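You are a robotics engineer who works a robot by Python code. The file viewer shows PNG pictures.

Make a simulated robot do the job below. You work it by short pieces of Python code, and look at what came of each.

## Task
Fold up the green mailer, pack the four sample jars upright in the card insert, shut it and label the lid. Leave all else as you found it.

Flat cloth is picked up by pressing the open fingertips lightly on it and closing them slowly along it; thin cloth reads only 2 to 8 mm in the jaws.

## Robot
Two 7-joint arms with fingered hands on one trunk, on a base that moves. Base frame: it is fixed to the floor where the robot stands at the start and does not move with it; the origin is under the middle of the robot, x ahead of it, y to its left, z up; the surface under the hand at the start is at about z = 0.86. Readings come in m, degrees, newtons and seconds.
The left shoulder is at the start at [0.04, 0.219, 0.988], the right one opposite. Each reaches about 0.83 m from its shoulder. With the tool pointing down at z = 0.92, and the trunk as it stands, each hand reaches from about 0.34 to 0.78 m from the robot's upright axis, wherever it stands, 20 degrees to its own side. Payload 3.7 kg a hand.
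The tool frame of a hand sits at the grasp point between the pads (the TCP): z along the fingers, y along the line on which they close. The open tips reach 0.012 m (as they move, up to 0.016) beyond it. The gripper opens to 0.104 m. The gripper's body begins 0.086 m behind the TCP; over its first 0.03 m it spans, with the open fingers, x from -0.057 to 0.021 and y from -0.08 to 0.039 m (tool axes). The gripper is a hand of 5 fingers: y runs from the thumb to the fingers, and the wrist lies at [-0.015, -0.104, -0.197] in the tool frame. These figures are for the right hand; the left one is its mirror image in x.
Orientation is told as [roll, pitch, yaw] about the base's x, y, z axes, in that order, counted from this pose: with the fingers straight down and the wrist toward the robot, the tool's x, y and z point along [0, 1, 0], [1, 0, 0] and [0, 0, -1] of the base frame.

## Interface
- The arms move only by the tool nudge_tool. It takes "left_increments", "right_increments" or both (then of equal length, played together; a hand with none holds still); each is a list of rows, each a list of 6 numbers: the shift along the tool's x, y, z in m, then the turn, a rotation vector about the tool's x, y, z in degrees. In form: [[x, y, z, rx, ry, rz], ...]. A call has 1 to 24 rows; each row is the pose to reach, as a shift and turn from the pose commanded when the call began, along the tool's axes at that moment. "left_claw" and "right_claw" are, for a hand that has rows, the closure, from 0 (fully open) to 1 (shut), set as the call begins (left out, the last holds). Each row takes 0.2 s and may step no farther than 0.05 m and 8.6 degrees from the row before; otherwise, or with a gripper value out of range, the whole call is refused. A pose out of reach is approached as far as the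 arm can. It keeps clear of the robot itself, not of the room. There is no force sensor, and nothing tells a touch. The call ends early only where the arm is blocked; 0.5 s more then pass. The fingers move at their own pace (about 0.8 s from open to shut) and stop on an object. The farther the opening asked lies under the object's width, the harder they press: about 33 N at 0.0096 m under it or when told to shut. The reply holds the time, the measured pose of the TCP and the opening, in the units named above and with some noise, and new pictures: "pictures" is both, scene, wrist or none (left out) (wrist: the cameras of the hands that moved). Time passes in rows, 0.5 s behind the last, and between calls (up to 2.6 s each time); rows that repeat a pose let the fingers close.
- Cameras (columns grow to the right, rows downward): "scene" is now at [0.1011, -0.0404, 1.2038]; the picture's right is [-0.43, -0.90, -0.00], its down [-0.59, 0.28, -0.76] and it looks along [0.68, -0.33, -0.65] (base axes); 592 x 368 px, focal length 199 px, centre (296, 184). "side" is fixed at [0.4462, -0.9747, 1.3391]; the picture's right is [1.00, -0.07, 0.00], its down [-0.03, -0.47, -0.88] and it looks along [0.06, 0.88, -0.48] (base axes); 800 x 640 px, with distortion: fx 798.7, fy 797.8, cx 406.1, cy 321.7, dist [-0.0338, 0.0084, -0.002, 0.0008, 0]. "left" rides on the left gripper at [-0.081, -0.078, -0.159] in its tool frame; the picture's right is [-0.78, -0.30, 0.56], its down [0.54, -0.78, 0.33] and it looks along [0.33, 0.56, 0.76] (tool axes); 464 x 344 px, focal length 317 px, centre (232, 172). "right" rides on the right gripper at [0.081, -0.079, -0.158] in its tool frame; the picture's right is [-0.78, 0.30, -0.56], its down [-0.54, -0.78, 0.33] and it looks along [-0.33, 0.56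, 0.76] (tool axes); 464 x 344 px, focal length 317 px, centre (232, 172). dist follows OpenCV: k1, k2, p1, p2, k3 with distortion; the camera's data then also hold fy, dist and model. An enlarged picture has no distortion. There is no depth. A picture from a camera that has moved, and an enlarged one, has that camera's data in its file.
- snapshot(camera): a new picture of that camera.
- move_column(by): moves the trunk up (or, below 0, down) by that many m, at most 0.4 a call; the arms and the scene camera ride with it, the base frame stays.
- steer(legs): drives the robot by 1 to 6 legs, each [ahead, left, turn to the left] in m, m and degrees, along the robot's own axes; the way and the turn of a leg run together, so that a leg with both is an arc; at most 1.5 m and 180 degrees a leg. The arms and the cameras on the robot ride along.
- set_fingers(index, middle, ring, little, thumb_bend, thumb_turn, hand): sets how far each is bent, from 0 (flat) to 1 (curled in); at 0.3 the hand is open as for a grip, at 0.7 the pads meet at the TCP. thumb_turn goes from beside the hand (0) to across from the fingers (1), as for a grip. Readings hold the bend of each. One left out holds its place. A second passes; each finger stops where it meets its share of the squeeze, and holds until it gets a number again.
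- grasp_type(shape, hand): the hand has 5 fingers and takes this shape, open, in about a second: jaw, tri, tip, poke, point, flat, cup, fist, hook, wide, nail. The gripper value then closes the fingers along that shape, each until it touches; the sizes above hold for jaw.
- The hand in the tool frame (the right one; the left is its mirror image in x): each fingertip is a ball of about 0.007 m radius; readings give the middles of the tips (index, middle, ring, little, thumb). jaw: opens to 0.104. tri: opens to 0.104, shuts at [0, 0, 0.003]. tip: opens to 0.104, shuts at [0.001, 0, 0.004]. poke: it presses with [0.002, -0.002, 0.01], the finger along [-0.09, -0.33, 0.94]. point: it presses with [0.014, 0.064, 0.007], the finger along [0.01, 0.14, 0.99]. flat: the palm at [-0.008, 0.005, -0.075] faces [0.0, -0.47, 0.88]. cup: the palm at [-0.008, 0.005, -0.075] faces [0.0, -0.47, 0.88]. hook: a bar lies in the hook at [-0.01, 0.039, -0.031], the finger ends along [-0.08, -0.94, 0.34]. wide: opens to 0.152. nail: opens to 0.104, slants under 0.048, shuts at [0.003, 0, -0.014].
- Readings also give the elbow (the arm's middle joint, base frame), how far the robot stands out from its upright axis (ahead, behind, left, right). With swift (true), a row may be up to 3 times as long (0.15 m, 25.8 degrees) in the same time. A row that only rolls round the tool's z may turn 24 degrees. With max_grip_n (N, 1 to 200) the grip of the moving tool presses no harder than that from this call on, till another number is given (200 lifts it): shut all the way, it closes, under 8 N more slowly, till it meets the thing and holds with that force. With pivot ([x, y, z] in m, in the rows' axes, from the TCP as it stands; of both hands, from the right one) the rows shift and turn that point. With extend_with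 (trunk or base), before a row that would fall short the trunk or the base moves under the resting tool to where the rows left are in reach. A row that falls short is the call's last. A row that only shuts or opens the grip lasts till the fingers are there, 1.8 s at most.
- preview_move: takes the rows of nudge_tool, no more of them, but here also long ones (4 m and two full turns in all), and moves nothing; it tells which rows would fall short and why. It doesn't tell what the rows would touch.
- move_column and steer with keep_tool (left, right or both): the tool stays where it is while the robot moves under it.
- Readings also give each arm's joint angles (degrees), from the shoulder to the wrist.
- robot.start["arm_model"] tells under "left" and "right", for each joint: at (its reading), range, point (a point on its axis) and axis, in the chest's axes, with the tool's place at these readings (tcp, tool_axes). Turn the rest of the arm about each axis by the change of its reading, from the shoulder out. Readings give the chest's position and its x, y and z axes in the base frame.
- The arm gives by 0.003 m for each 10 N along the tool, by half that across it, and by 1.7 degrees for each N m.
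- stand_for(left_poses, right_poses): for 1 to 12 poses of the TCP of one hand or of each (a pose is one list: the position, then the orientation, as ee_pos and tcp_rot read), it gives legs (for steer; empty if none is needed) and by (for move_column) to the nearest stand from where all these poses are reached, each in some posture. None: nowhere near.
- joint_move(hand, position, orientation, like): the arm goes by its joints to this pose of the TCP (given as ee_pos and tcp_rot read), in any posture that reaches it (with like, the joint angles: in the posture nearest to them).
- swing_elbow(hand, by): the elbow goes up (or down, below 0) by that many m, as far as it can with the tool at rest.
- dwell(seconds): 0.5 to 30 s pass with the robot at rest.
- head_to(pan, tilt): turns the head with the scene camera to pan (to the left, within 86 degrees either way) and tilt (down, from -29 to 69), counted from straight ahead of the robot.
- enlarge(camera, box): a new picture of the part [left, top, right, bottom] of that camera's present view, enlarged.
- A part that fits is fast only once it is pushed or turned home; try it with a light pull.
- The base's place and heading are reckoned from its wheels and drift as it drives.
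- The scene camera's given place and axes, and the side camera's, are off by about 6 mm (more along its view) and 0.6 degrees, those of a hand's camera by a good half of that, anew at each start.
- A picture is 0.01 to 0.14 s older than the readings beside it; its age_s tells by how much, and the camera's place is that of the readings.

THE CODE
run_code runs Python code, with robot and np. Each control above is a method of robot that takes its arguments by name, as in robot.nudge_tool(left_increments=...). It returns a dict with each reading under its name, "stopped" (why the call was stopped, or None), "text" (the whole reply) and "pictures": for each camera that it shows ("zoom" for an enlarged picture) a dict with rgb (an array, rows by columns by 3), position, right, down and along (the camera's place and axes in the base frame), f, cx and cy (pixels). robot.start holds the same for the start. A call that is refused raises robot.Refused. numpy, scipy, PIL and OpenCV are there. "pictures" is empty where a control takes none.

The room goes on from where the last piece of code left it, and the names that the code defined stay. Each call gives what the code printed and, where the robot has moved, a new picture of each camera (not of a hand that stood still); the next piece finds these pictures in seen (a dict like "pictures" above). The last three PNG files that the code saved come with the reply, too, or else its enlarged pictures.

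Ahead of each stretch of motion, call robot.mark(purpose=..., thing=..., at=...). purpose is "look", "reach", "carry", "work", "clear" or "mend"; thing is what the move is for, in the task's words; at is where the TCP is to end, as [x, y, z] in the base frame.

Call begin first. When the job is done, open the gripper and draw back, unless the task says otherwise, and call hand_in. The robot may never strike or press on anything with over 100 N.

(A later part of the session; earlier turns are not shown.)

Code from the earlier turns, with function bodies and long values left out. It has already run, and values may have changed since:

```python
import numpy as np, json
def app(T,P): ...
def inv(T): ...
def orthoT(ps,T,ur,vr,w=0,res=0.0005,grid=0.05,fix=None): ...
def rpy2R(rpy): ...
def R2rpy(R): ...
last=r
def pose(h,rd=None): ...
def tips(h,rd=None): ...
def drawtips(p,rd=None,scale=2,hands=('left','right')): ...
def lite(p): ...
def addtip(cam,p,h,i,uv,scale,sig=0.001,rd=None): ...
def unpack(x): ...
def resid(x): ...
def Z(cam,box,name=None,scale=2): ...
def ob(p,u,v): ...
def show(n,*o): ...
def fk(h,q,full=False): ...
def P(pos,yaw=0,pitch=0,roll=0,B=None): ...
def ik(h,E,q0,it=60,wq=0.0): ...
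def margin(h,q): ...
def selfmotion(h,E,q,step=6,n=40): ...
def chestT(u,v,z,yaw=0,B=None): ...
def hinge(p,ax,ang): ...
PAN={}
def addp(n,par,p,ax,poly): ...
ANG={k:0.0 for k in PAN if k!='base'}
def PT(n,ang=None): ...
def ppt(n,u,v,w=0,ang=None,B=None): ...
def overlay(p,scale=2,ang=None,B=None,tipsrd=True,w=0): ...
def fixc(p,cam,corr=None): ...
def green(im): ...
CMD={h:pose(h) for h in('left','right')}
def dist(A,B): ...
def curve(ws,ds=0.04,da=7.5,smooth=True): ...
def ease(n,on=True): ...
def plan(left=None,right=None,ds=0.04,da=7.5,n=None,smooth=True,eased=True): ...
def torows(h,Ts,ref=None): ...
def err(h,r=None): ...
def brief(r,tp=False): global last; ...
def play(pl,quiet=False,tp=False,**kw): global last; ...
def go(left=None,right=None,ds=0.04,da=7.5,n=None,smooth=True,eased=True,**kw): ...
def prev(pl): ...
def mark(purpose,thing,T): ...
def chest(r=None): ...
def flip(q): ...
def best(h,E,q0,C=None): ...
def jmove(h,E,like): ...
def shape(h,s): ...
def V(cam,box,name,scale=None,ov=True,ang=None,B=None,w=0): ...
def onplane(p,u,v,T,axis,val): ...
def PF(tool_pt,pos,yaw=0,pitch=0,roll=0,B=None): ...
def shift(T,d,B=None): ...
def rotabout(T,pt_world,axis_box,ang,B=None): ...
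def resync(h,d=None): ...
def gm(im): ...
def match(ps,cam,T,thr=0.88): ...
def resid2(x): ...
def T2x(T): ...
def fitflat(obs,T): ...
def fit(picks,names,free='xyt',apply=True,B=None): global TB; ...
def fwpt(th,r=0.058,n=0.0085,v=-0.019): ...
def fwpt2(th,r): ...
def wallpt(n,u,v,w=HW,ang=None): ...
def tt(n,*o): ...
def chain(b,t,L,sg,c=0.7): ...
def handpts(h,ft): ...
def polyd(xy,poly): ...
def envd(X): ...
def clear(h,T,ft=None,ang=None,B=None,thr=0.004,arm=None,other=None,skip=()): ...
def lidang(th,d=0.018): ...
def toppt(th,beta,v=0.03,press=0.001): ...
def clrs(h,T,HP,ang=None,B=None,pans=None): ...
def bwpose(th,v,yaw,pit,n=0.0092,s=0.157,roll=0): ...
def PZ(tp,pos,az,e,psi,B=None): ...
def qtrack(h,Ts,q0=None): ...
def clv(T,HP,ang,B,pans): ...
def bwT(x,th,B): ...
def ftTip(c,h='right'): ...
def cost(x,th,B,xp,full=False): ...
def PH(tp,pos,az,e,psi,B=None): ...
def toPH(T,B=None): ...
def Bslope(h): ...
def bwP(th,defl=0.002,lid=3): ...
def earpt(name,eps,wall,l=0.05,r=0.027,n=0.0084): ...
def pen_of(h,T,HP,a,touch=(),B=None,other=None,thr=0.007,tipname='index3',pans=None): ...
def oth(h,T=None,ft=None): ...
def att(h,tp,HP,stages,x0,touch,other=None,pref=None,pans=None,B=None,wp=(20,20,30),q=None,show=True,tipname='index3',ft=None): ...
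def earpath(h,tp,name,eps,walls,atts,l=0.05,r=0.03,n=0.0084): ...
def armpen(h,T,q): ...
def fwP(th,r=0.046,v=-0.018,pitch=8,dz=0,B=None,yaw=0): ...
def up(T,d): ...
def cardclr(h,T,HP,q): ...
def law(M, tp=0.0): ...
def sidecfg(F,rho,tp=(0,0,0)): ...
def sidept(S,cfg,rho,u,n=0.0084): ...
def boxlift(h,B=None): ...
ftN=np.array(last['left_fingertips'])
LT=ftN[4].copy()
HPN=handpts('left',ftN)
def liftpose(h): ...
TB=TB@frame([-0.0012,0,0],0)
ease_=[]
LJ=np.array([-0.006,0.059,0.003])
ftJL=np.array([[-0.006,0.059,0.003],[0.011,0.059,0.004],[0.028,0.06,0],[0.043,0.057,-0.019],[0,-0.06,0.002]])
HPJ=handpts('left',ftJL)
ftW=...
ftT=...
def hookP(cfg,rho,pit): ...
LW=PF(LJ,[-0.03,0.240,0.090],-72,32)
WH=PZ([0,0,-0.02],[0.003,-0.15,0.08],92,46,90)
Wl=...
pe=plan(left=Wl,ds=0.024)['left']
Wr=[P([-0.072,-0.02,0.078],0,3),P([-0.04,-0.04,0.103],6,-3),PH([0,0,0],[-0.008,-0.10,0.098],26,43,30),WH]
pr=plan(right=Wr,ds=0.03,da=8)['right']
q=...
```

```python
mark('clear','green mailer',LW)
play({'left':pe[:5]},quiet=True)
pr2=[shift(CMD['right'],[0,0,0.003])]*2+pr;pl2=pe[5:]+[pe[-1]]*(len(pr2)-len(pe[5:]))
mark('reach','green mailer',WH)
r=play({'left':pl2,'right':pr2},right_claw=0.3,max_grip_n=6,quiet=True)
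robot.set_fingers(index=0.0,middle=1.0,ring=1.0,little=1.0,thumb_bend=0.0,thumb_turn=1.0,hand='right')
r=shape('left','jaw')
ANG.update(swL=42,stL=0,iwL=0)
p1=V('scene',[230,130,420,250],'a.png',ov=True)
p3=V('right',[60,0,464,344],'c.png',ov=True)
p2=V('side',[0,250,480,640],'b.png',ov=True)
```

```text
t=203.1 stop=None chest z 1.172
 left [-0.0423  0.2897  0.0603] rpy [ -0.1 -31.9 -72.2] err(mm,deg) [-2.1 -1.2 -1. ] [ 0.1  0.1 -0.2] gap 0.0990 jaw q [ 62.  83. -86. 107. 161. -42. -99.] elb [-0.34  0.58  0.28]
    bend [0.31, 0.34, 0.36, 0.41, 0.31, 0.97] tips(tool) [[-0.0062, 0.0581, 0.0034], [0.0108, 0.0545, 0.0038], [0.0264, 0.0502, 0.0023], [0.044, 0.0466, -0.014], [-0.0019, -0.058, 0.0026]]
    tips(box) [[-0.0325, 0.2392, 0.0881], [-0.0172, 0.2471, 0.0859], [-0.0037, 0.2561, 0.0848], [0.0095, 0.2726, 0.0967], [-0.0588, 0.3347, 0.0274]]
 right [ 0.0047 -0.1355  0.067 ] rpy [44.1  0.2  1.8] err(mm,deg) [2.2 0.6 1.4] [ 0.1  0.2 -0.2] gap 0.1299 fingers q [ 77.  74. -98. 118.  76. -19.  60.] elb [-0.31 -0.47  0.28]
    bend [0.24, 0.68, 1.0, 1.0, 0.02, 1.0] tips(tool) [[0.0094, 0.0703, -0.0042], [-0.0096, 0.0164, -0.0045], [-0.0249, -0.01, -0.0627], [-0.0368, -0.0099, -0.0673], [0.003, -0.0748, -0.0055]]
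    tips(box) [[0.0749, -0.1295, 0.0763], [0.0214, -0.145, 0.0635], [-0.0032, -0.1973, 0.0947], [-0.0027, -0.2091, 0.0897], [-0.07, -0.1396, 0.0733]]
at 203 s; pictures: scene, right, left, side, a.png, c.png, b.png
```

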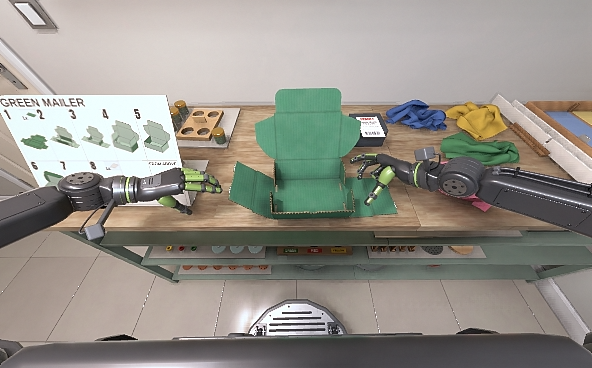

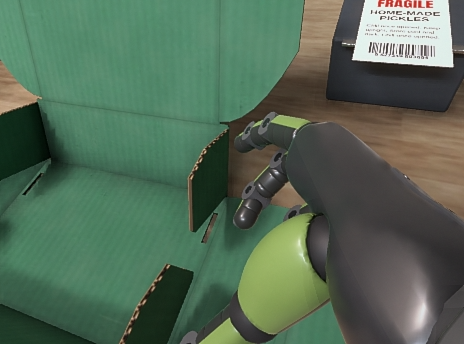

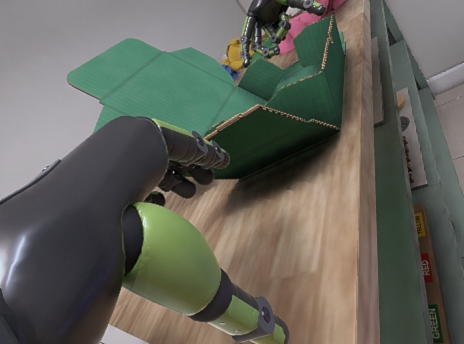

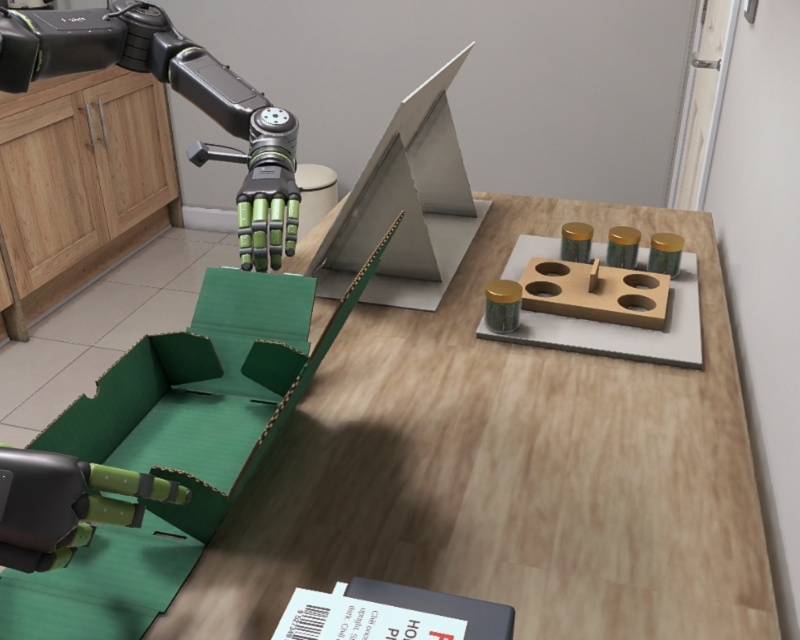

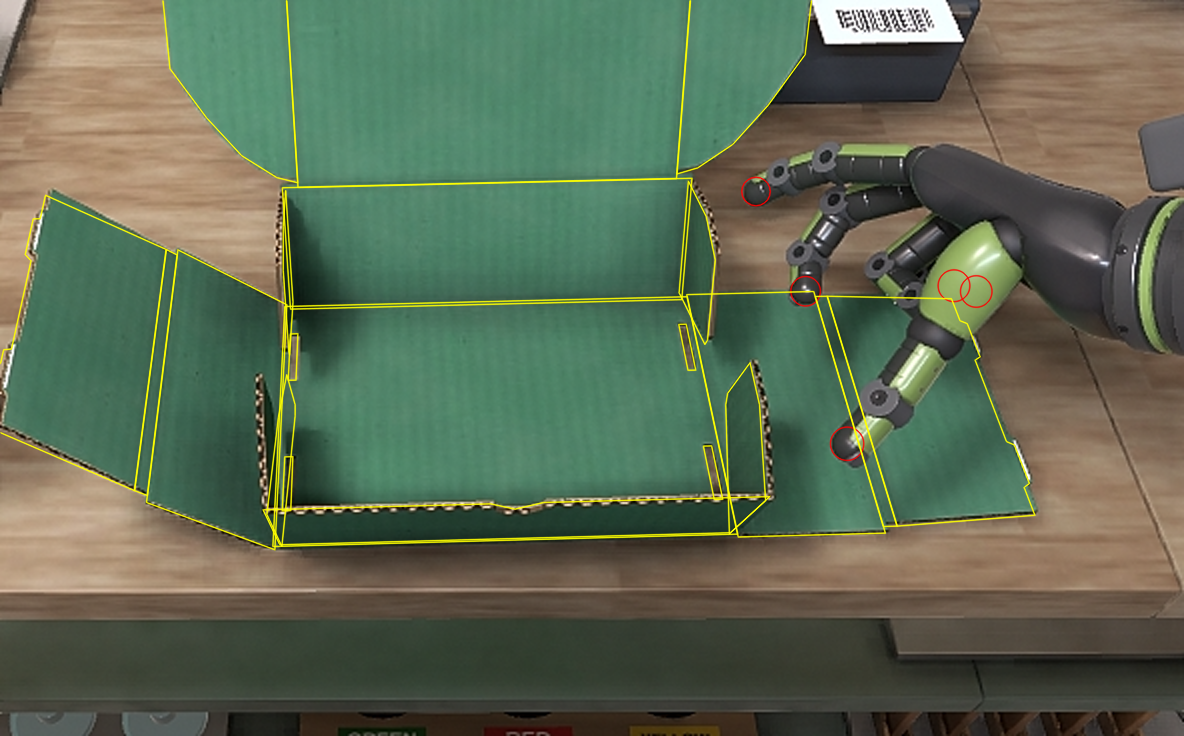

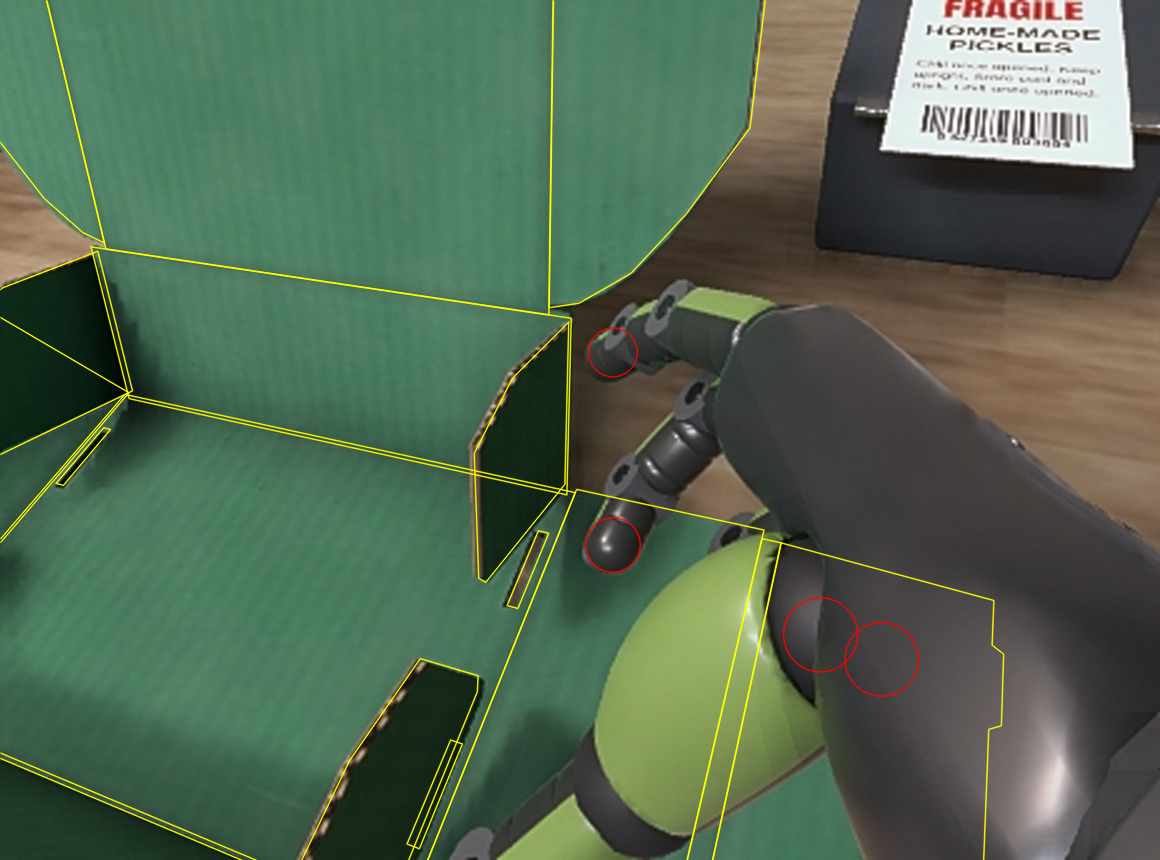

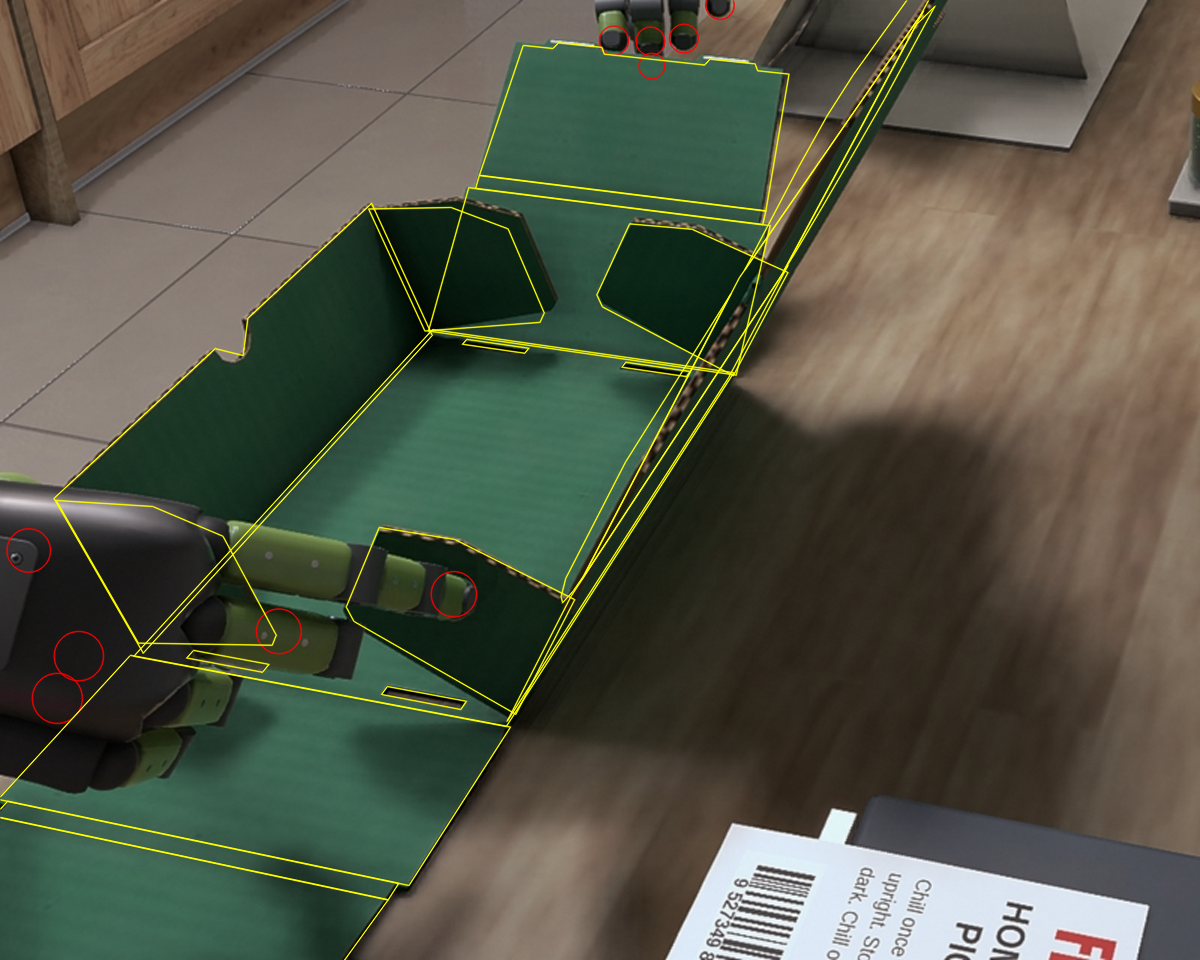

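```python
ANG.update(swL=43,feL=88,fw=73.5,bw=63)
LH=PF(LJ,[-0.018,-0.045,0.001],-82,3)
Wl=[PF(LJ,[-0.028,0.215,0.135],-73,18),PF(LJ,[-0.024,0.10,0.135],-77,6),PF(LJ,[-0.019,-0.03,0.10],-81,3),PF(LJ,[-0.018,-0.045,0.035],-82,3),LH]
pe=plan(left=Wl,ds=0.04)['left']
for T,(q,e) in zip(pe,qtrack('left',pe)): print(np.round(app(inv(TB)@T,LJ),3),np.round(q),cardclr('left',T,HPJ,q),clear('left',T,ftJL,arm=q,thr=0.008,other=('right',pose('right'),None)))
print(np.round(app(inv(TB)@LH,ftJL),4))
prev({'left':pe})
```

```text
[-0.03   0.237  0.104] [ 66.  83. -85. 108. 154. -43. -89.] 44 
[-0.029  0.225  0.13 ] [ 75.  83. -84. 113. 138. -45. -68.] 63 
[-0.028  0.206  0.136] [ 79.  79. -83. 115. 127. -48. -54.] 75 
[-0.027  0.171  0.138] [ 83.  73. -84. 117. 118. -49. -41.] 92 
[-0.025  0.128  0.137] [ 87.  64. -86. 118. 110. -50. -29.] 122 
[-0.024  0.088  0.134] [ 89.  56. -87. 117. 104. -51. -20.] 138 
[-0.022  0.046  0.129] [ 90.  48. -89. 115. 100. -50. -14.] 150 
[-0.02   0.005  0.119] [ 90.  40. -91. 112.  96. -49. -10.] 152 
[-0.019 -0.024  0.105] [ 89.  34. -92. 108.  94. -48.  -8.] 150 
[-0.018 -0.038  0.082] [ 87.  32. -93. 106.  92. -46.  -8.] 142 
[-0.018 -0.045  0.041] [ 83.  30. -96. 104.  88. -43.  -9.] 129 
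[-0.018 -0.045  0.014] [ 80.  29. -97. 102.  86. -41. -10.] 120 table:thumb3+4; base:index3+7,middle3+6,thumb3+1
[-0.018 -0.045  0.001] [ 79.  29. -98. 101.  85. -39. -11.] 117 table:index3-3,middle3-4,ring3+0,thumb3-8; base:index3-6,middle3-7,ring3-3,thumb3-8
[[-0.018  -0.045   0.001 ]
 [-0.0012 -0.0427  0.    ]
 [ 0.0158 -0.0411  0.004 ]
 [ 0.0301 -0.0351  0.0229]
 [-0.0286  0.0736 -0.0042]]
13 rows; every row is in reach
left fingertips at the last pose, as now bent (base frame): [[0.248, -0.384, 0.864], [0.265, -0.383, 0.863], [0.281, -0.383, 0.865], [0.299, -0.381, 0.881], [0.272, -0.271, 0.859]]
at 203 s; pictures: scene, side
```

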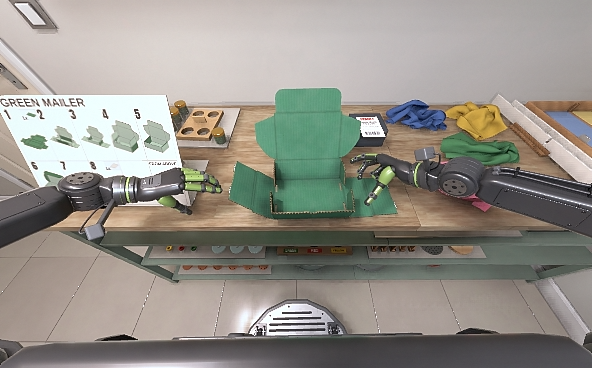

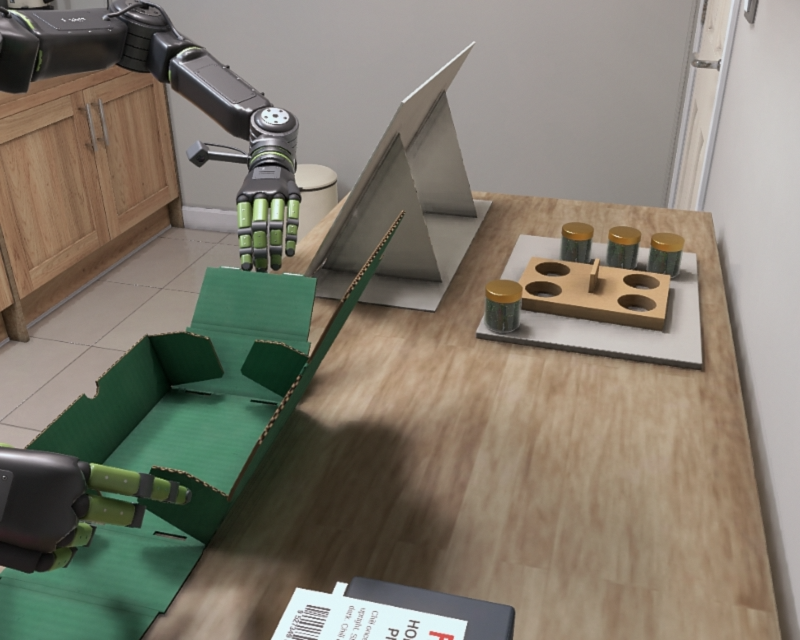

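```python
import inspect
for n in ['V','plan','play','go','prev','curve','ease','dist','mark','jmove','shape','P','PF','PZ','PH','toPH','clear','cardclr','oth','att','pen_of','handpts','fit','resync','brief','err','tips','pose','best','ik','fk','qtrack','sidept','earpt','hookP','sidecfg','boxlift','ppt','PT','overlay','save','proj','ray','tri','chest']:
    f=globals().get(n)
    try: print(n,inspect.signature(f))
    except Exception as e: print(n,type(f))
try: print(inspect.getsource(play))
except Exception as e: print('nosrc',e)
print(ANG)
print(PAN.keys())
print(type(pe), len(pe))
V('scene',[230,130,420,250],'a.png')
V('side',[0,250,480,640],'b.png')
```

```text
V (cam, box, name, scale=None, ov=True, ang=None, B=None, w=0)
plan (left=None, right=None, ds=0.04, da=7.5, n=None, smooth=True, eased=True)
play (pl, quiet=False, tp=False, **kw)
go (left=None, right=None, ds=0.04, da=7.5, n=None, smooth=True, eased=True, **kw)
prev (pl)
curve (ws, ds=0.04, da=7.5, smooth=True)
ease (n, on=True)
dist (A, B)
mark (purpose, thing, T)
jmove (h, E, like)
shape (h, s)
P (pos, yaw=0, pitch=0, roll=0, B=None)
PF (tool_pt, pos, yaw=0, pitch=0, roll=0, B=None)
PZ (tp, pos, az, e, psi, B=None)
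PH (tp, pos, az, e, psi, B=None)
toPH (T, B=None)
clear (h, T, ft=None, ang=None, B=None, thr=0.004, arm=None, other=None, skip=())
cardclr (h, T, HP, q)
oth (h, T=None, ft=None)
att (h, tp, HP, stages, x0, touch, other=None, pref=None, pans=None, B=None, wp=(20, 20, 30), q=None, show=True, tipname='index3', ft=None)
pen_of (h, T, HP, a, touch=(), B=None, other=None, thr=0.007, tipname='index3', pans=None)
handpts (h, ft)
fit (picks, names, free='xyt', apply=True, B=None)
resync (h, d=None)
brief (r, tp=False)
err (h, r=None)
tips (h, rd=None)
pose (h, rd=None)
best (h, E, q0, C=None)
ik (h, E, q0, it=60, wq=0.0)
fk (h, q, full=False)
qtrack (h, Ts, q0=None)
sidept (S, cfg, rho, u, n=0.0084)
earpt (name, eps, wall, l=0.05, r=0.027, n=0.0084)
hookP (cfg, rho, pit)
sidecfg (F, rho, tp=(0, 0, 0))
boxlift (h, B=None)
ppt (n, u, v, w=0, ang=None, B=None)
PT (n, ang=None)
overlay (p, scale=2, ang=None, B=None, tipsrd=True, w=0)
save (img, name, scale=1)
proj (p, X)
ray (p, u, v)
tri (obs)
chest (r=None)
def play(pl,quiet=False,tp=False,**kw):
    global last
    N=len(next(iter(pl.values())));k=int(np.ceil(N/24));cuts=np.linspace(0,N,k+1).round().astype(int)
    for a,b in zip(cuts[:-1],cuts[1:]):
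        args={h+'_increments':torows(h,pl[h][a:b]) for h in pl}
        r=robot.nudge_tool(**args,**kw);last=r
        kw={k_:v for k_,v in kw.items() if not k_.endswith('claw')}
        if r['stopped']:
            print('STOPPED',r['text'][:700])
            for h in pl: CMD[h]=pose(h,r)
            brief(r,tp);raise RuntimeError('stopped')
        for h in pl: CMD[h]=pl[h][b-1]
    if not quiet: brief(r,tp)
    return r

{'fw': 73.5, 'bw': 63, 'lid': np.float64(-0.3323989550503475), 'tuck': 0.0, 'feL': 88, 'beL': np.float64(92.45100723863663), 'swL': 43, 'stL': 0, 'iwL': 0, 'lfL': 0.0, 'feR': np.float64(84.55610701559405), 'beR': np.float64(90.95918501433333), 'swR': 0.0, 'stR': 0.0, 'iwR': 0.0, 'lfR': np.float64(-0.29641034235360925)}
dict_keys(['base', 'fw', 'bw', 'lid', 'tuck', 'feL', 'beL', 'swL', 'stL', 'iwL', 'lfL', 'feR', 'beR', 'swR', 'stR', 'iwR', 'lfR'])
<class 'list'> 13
at 203 s; pictures: a.png, b.png
```

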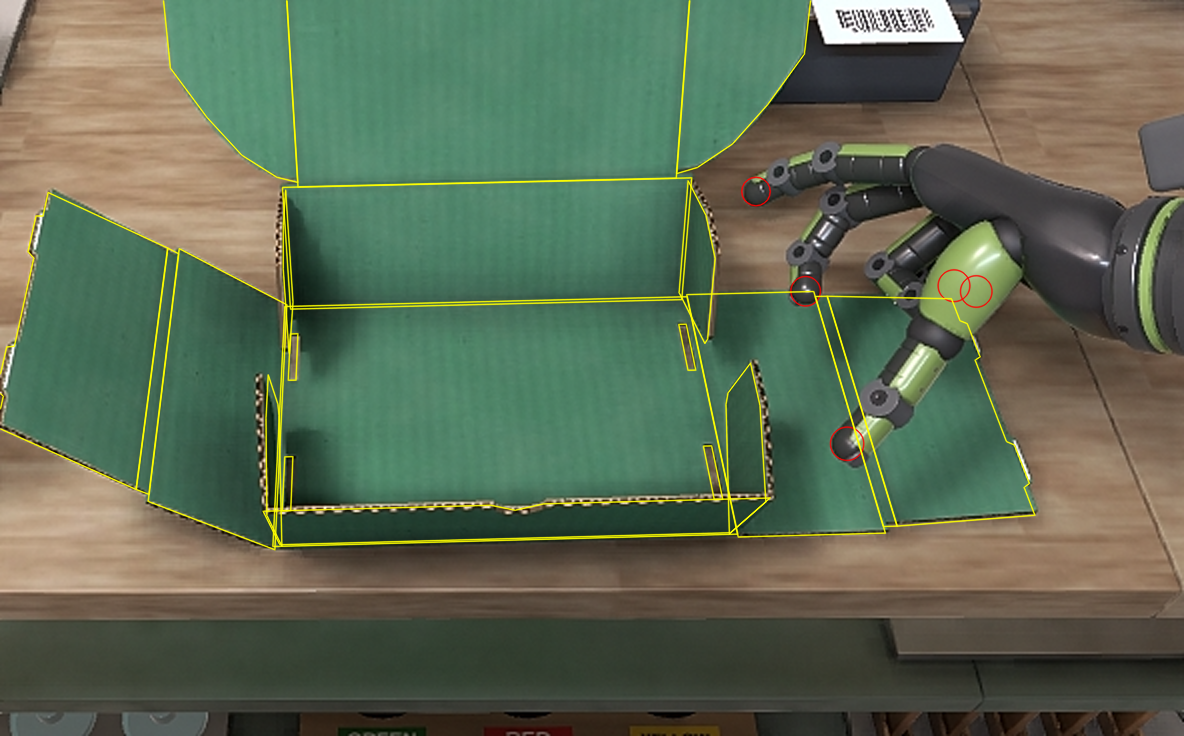

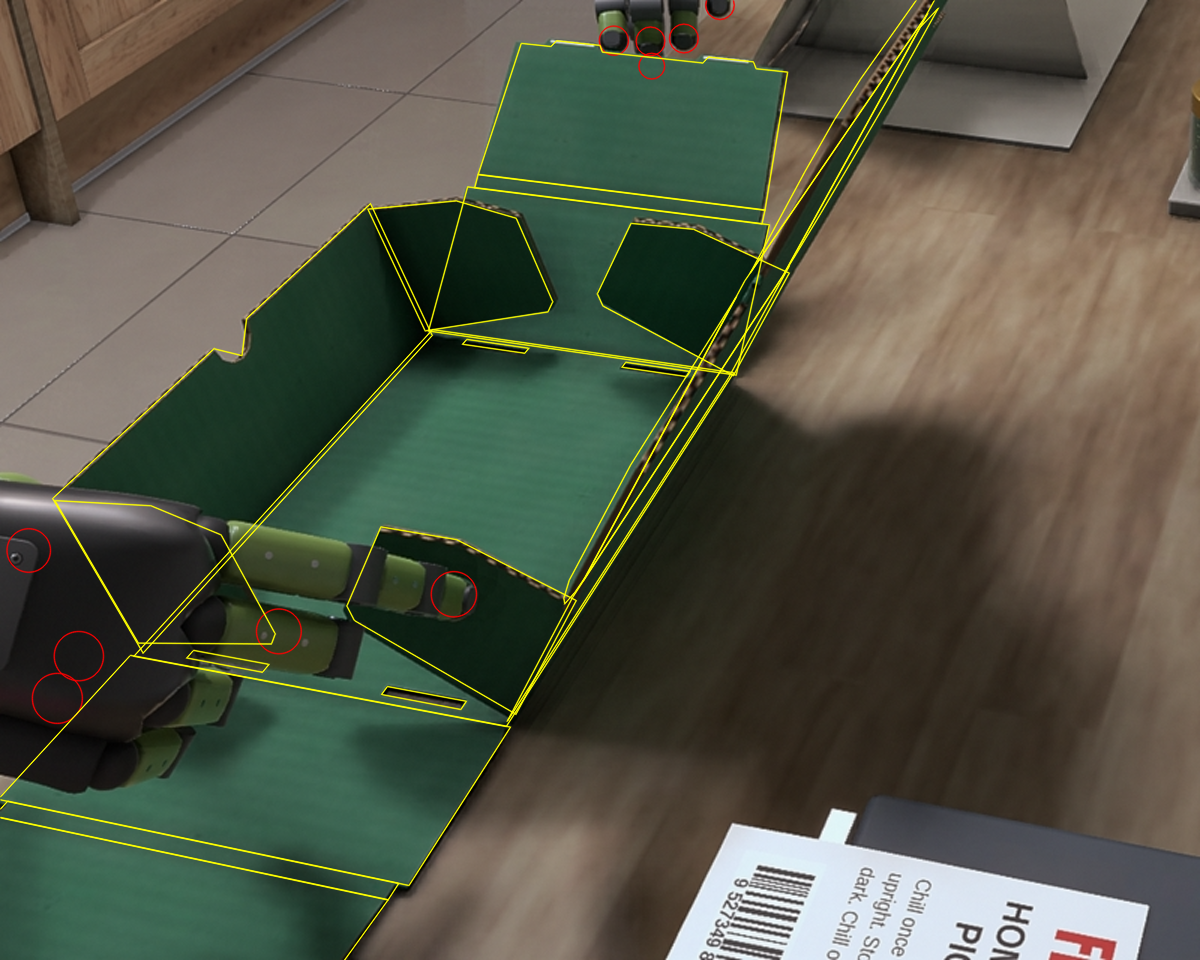

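```python
np.set_printoptions(precision=4,suppress=True,linewidth=200)
for k,v in PAN.items(): print(k,v if not isinstance(v,dict) else {a:(np.round(b,4).tolist() if isinstance(b,np.ndarray) else b) for a,b in v.items()})
print(last['text'])
for n in ['RP','LPt','LT','RT','RN','RX','TP','TT','LJ','ftP','ftPL','ftN','ftJL','ftT','HW']:
    print(n,np.round(np.array(globals()[n]),4).tolist())
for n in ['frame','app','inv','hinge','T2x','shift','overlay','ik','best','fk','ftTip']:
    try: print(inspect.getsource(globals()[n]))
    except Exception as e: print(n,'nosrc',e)
```

```text
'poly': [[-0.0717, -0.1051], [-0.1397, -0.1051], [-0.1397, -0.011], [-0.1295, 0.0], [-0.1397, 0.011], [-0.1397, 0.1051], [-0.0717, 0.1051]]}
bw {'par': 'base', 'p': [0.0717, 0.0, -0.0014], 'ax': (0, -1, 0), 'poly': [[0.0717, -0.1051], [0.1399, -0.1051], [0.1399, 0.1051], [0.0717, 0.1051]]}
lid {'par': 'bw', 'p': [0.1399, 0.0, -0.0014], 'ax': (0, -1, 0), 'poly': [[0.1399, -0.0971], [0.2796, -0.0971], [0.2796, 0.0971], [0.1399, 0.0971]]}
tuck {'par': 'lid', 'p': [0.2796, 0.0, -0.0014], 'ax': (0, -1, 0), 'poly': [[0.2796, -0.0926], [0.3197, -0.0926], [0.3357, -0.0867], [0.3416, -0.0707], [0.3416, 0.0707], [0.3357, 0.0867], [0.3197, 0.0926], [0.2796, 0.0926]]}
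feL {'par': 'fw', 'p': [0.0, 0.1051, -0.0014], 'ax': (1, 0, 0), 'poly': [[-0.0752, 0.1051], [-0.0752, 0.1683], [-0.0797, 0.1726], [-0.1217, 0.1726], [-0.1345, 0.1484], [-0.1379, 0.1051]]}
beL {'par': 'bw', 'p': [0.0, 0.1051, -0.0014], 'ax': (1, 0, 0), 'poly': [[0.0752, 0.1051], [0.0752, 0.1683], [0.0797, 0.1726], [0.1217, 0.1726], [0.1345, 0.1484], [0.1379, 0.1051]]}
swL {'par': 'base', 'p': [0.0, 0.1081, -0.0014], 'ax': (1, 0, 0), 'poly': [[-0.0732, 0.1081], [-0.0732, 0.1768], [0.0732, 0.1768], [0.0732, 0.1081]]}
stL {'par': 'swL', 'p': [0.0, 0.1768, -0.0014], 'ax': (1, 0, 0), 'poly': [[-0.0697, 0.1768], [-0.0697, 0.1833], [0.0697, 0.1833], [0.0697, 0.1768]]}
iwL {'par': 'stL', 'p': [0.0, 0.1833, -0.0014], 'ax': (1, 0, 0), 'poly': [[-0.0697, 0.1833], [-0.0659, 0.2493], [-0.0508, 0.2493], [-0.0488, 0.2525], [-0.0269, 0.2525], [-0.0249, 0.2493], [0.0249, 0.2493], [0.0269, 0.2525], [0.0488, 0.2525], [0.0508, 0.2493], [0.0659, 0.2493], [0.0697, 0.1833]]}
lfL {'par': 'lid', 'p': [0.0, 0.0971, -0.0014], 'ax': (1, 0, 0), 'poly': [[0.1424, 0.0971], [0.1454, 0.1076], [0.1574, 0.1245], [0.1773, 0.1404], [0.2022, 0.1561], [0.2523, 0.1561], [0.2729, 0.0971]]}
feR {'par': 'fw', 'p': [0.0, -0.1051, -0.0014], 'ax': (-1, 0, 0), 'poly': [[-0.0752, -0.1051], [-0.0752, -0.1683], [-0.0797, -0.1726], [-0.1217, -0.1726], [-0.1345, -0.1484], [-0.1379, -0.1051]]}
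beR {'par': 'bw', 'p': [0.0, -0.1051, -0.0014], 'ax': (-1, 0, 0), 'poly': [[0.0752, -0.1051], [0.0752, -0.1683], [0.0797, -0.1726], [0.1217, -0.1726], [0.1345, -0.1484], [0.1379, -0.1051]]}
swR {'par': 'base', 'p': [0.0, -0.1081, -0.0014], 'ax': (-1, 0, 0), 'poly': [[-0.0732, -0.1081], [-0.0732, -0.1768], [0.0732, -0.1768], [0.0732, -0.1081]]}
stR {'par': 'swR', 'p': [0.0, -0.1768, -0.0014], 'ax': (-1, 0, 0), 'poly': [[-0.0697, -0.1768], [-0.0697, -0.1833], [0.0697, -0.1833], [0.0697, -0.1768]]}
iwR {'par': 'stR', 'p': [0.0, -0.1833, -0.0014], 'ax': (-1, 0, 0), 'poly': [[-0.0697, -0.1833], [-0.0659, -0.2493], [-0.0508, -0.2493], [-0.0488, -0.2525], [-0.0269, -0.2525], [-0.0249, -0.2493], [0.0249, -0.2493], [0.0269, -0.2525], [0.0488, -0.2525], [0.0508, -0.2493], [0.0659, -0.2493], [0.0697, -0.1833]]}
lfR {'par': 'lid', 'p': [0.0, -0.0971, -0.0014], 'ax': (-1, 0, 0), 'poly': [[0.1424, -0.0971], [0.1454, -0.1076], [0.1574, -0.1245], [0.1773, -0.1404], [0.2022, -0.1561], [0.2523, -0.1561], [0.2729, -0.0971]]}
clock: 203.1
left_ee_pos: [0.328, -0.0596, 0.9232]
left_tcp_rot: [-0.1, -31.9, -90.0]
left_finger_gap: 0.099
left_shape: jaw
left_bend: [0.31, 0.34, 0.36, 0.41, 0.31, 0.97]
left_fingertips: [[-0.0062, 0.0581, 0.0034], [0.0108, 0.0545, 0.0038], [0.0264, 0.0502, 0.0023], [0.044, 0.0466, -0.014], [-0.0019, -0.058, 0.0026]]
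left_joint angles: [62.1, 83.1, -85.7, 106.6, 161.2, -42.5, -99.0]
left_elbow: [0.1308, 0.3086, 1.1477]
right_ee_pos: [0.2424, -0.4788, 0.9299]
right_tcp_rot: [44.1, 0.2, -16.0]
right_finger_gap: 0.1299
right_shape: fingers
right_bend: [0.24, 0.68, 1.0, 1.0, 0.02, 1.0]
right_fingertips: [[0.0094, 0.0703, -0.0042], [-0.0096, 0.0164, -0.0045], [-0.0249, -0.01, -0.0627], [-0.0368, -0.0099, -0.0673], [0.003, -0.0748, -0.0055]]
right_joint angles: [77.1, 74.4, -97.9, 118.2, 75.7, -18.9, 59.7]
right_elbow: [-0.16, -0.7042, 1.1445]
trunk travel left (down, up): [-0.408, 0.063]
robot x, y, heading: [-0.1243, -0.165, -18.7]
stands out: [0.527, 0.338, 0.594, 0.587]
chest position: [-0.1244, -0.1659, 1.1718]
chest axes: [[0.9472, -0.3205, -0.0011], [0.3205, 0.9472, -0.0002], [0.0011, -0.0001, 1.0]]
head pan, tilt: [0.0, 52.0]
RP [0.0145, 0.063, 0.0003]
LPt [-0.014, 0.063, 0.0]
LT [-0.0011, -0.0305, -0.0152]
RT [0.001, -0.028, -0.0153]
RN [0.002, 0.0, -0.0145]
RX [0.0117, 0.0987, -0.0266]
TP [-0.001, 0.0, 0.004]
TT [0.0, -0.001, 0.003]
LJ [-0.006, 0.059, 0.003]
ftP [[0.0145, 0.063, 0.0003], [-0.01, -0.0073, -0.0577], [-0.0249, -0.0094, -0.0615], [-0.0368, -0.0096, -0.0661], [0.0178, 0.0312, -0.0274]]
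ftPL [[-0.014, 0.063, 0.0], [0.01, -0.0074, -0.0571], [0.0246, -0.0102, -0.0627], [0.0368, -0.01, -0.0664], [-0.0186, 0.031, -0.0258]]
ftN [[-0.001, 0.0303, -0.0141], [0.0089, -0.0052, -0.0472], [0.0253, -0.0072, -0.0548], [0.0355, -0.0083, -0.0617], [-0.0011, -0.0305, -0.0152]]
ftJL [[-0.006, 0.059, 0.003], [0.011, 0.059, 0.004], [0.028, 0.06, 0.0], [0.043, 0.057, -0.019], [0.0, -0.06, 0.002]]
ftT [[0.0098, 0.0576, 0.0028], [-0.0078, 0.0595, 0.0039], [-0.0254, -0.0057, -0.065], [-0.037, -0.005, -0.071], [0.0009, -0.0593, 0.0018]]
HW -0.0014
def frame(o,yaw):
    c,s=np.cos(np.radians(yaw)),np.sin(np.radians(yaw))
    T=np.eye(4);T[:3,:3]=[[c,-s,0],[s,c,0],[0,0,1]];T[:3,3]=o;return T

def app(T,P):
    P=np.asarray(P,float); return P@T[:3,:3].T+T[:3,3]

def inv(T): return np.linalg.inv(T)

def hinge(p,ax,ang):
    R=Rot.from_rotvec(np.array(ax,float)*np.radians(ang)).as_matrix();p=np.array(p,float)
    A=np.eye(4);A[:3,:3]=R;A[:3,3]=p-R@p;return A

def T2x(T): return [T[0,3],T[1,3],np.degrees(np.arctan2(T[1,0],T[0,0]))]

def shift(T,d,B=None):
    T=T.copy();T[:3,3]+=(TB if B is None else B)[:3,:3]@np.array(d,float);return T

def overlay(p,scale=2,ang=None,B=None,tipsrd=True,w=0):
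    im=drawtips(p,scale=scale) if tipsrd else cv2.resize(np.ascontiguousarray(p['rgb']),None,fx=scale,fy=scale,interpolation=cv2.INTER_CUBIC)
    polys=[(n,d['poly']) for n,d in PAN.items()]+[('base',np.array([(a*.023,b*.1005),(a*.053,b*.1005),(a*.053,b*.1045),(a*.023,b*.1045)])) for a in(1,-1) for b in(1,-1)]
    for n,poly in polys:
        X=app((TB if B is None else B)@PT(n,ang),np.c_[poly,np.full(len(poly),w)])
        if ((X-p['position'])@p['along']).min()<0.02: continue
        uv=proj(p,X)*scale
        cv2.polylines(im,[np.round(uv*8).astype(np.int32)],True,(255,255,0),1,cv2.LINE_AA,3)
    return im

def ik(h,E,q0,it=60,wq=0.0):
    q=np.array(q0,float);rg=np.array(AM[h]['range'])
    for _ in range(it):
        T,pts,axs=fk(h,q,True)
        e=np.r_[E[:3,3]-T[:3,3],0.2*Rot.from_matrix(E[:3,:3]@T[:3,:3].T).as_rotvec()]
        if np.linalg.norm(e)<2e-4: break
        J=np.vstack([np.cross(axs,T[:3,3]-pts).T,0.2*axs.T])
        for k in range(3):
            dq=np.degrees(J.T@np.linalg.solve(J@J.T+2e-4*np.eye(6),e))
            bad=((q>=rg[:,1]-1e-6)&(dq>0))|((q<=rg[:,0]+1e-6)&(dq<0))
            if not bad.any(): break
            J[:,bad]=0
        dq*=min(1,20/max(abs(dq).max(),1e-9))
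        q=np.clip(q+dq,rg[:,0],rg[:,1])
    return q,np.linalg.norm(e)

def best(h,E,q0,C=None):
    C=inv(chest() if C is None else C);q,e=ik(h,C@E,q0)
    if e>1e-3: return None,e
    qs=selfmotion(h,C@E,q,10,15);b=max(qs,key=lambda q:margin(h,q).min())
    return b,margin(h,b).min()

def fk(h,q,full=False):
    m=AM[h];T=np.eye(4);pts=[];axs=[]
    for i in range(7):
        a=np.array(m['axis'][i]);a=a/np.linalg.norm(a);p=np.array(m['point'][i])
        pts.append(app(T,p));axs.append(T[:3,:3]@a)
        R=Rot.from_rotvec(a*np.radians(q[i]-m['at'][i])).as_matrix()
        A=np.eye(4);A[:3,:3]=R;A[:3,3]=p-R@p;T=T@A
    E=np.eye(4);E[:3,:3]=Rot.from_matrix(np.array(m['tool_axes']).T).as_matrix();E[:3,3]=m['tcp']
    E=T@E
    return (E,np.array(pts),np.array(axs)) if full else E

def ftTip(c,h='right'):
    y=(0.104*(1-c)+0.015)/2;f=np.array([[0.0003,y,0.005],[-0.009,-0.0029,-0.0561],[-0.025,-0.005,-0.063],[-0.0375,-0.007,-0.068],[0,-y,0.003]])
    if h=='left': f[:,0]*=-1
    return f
at 203 s; pictures: none, as the robot has not moved
```

```python
aU={'fw':88.5,'bw':88.5}
ftW=np.array([[0.0117,0.0987,-0.0266],[-0.01,-0.0073,-0.0577],[-0.0249,-0.0094,-0.0615],[-0.0368,-0.0096,-0.0661],[0.002,-0.084,-0.014]])
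ftW2=ftW.copy();ftW2[0]=[0.0105,0.085,-0.014]
q0=np.array(last['right_joint angles'])
for e,psi,az,wi in [(20,84,90,0.055),(20,96,90,0.055),(25,96,90,0.052),(25,86,90,0.052),(30,94,90,0.05),(30,86,90,0.05)]:
    T=PZ(ftW2[0],[0.085,-0.103,wi],az,e,psi)
    q,er=ik('right',inv(chest())@T,q0)
    print(e,psi,az,'thumb',app(inv(TB)@T,ftW2[4]),'wrist',app(inv(TB)@T,[-0.015,-0.104,-0.197]),np.round(q),round(er,4),clear('right',T,ftW2,aU,thr=0.012,arm=q))
print('LH',np.round(app(inv(TB)@LH,ftJL),4),clear('left',LH,ftJL,{'fw':91,'bw':92},thr=0.012))
print([np.round(app(inv(TB)@T,LJ),3).tolist() for T in pe])
```

```text
20 84 90 thumb [-0.0822 -0.1119  0.0305] wrist [-0.1003 -0.2904  0.0752] [  74.   65. -118.  105.   61.   26.   79.] 0.0002 table:little1+3,little2+4,little3+8,palm+6; fw:thumb3+3; bw:index2+5,index3+1; lid:index3+10; feR:thumb3+3; beR:index2+4,index3+2; swR:ring1+11,little1+0,little2+1,little3+5,palm+7; stR:little1+6,palm+4; iwR:little1+7,palm+3; lfR:index2+9,index3+9
20 96 90 thumb [-0.084  -0.0998  0.0637] wrist [-0.1056 -0.2769  0.1123] [  75.   68. -112.  112.   69.   11.   82.] 0.0001 fw:thumb3+1; bw:index2+5,index3+1; lid:index3+9; feR:middle2+10,middle3+12,thumb3+3; beR:index2+4,index3+1,middle1+11; lfR:index2+7,index3+8
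25 96 90 thumb [-0.084  -0.0991  0.0603] wrist [-0.1056 -0.2712  0.1243] [  67.   69. -100.  114.   80.    2.   67.] 0.0 fw:thumb3+1; bw:index2+4,index3+1; lid:index3+11; feR:middle2+10,middle3+12,thumb3+4; beR:index2+3,index3+1,middle1+12; lfR:index2+8,index3+9
25 86 90 thumb [-0.083  -0.1116  0.0336] wrist [-0.1018 -0.2852  0.0943] [  77.   66. -117.  109.   65.   18.   75.] 0.0001 table:little1+7,little2+8; fw:thumb3+3; bw:index2+5,index3+1; lid:index3+11; feR:thumb3+3; beR:index2+4,index3+1; swR:little1+4,little2+5,little3+10; stR:little1+10,palm+11; iwR:little1+12,palm+10; lfR:index2+10,index3+11
30 94 90 thumb [-0.0842 -0.1013  0.0529] wrist [-0.1053 -0.2676  0.1309] [ 56.  69. -86. 115.  64.  -6.  76.] 0.0002 fw:thumb3+2; bw:index2+4,index3+1; lid:index3+12; feR:middle2+12,thumb3+3; beR:index2+3,index3+1; lfR:index2+9,index3+10
30 86 90 thumb [-0.083  -0.1131  0.0324] wrist [-0.1018 -0.2808  0.1081] [  76.   67. -114.  111.   69.   11.   69.] 0.0001 table:little1+10,little2+11; fw:thumb3+4; bw:index2+4,index3+1; feR:thumb3+4; beR:index2+3,index3+1; swR:little1+7,little2+8; lfR:index2+10,index3+11
LH [[-0.018  -0.045   0.001 ]
 [-0.0012 -0.0427  0.    ]
 [ 0.0158 -0.0411  0.004 ]
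 [ 0.0301 -0.0351  0.0229]
 [-0.0286  0.0736 -0.0042]] table:index3-3,middle3-4,ring3+0,thumb3-8; base:index2+10,index3-6,middle2+10,middle3-7,ring2+12,ring3-3,thumb2+10,thumb3-8
[[-0.03, 0.237, 0.104], [-0.029, 0.225, 0.13], [-0.028, 0.206, 0.136], [-0.027, 0.171, 0.138], [-0.025, 0.128, 0.137], [-0.024, 0.088, 0.134], [-0.022, 0.046, 0.129], [-0.02, 0.005, 0.119], [-0.019, -0.024, 0.105], [-0.018, -0.038, 0.082], [-0.018, -0.045, 0.041], [-0.018, -0.045, 0.014], [-0.018, -0.045, 0.001]]
at 203 s; pictures: none, as the robot has not moved
```

```python
LH=PF(LJ,[-0.018,-0.045,0.002],-82,0.5)
print(np.round(app(inv(TB)@LH,ftJL),4))
wl=[PF(LJ,[-0.029,0.228,0.128],-73,29),PF(LJ,[-0.026,0.15,0.14],-76,20),PF(LJ,[-0.020,0.0,0.122],-80,6),PF(LJ,[-0.018,-0.04,0.075],-82,1),PF(LJ,[-0.018,-0.045,0.02],-82,0.5),LH]
ftWide=np.array([[0.009,0.084,-0.014],[-0.011,0.085,-0.013],[-0.03,0.083,-0.017],[-0.046,0.074,-0.032],[0.002,-0.084,-0.014]])
RW0=PZ([0,0,0],[0.018,-0.140,0.066],101,33,88)
pl=plan(left=wl,right=[RW0])
qs=qtrack('left',pl['left']);qr=qtrack('right',pl['right'])
for T,(q,e),T2,(q2,e2) in zip(pl['left'],qs,pl['right'],qr):
    print(np.round(app(inv(TB)@T,LJ),3),np.round(q),round(e,3),clear('left',T,ftJL,thr=0.01,arm=q,other=('right',T2,ftWide)),'|',np.round(q2),clear('right',T2,None,thr=0.01))
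print(clear('right',RW0,ftWide,thr=0.015),'||',clear('right',RW0,np.array([[0.006,0.007,0.004],[-0.011,0.007,0.004],[-0.027,0.008,0],[-0.042,0.01,-0.012],[0.002,-0.084,-0.014]]),thr=0.015))
prev(pl)
for nm,pp in(('old',pe),):
    print([clear('left',T,ftJL,thr=0.01) for T in pp])
```

```text
[[-0.018  -0.045   0.002 ]
 [-0.0012 -0.0426  0.001 ]
 [ 0.0158 -0.0412  0.005 ]
 [ 0.0302 -0.036   0.024 ]
 [-0.0286  0.0737  0.002 ]]
[-0.03   0.237  0.109] [ 65.  83. -85. 108. 157. -43. -92.] 0.0  | [ 77.  75. -99. 118.  80. -18.  55.] 
[-0.029  0.22   0.132] [ 71.  82. -84. 111. 147. -44. -78.] 0.0  | [ 77.  74. -99. 116.  88. -17.  47.] 
[-0.027  0.181  0.14 ] [ 76.  77. -84. 115. 134. -42. -62.] 0.0  | [ 76.  74. -98. 115.  98. -16.  38.] 
[-0.026  0.139  0.139] [ 81.  70. -86. 117. 122. -41. -47.] 0.0  | [ 74.  74. -96. 113. 106. -16.  28.] 
[-0.024  0.099  0.135] [ 85.  63. -89. 118. 113. -41. -34.] 0.0 iwL:thumb3-2 | [ 71.  74. -93. 111. 114. -17.  20.] 
[-0.022  0.058  0.131] [ 89.  54. -92. 117. 105. -41. -23.] 0.0  | [ 68.  73. -90. 110. 121. -19.  13.] 
[-0.021  0.021  0.126] [ 92.  45. -94. 114. 101. -43. -15.] 0.0  | [ 66.  73. -87. 108. 127. -20.   7.] 
[-0.019 -0.012  0.116] [ 94.  37. -96. 110.  98. -44. -10.] 0.0  | [ 63.  72. -84. 107. 132. -22.   2.] 
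[-0.018 -0.038  0.081] [ 92.  30. -98. 105.  95. -44.  -8.] 0.0  | [ 61.  71. -82. 105. 136. -24.  -3.] 
[-0.018 -0.044  0.044] [  89.   28. -101.  103.   91.  -42.   -8.] 0.0  | [ 59.  71. -79. 103. 139. -26.  -7.] 
[-0.018 -0.045  0.015] [  86.   27. -103.  102.   89.  -39.   -9.] 0.0 base:index3+8,middle3+7,thumb3+7 | [ 57.  70. -78. 102. 142. -27.  -9.] 
[-0.018 -0.045  0.002] [  85.   27. -104.  101.   88.  -38.   -9.] 0.0 table:index3-2,middle3-3,ring3+1,thumb3-3; base:index3-5,middle3-6,ring3-2,thumb3-6 | [ 57.  70. -77. 101. 142. -28. -10.] 
lfR:index2+14,index3+4,middle3+11 || 
12 rows; every row is in reach
left fingertips at the last pose, as now bent (base frame): [[0.248, -0.384, 0.865], [0.265, -0.383, 0.864], [0.281, -0.383, 0.866], [0.299, -0.382, 0.882], [0.272, -0.271, 0.865]]
right fingertips at the last pose, as now bent (base frame): [[0.324, -0.493, 0.94], [0.27, -0.498, 0.923], [0.237, -0.552, 0.941], [0.237, -0.562, 0.934], [0.179, -0.483, 0.932]]
['', '', '', '', '', '', '', '', '', '', '', 'table:index3+10,middle3+9,thumb3+4; base:index3+7,middle3+6,ring3+10,thumb3+1', 'table:index3-3,middle3-4,ring3+0,thumb3-8; base:index3-6,middle2+10,middle3-7,ring3-3,thumb2+10,thumb3-8']
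at 203 s; pictures: scene, side
```

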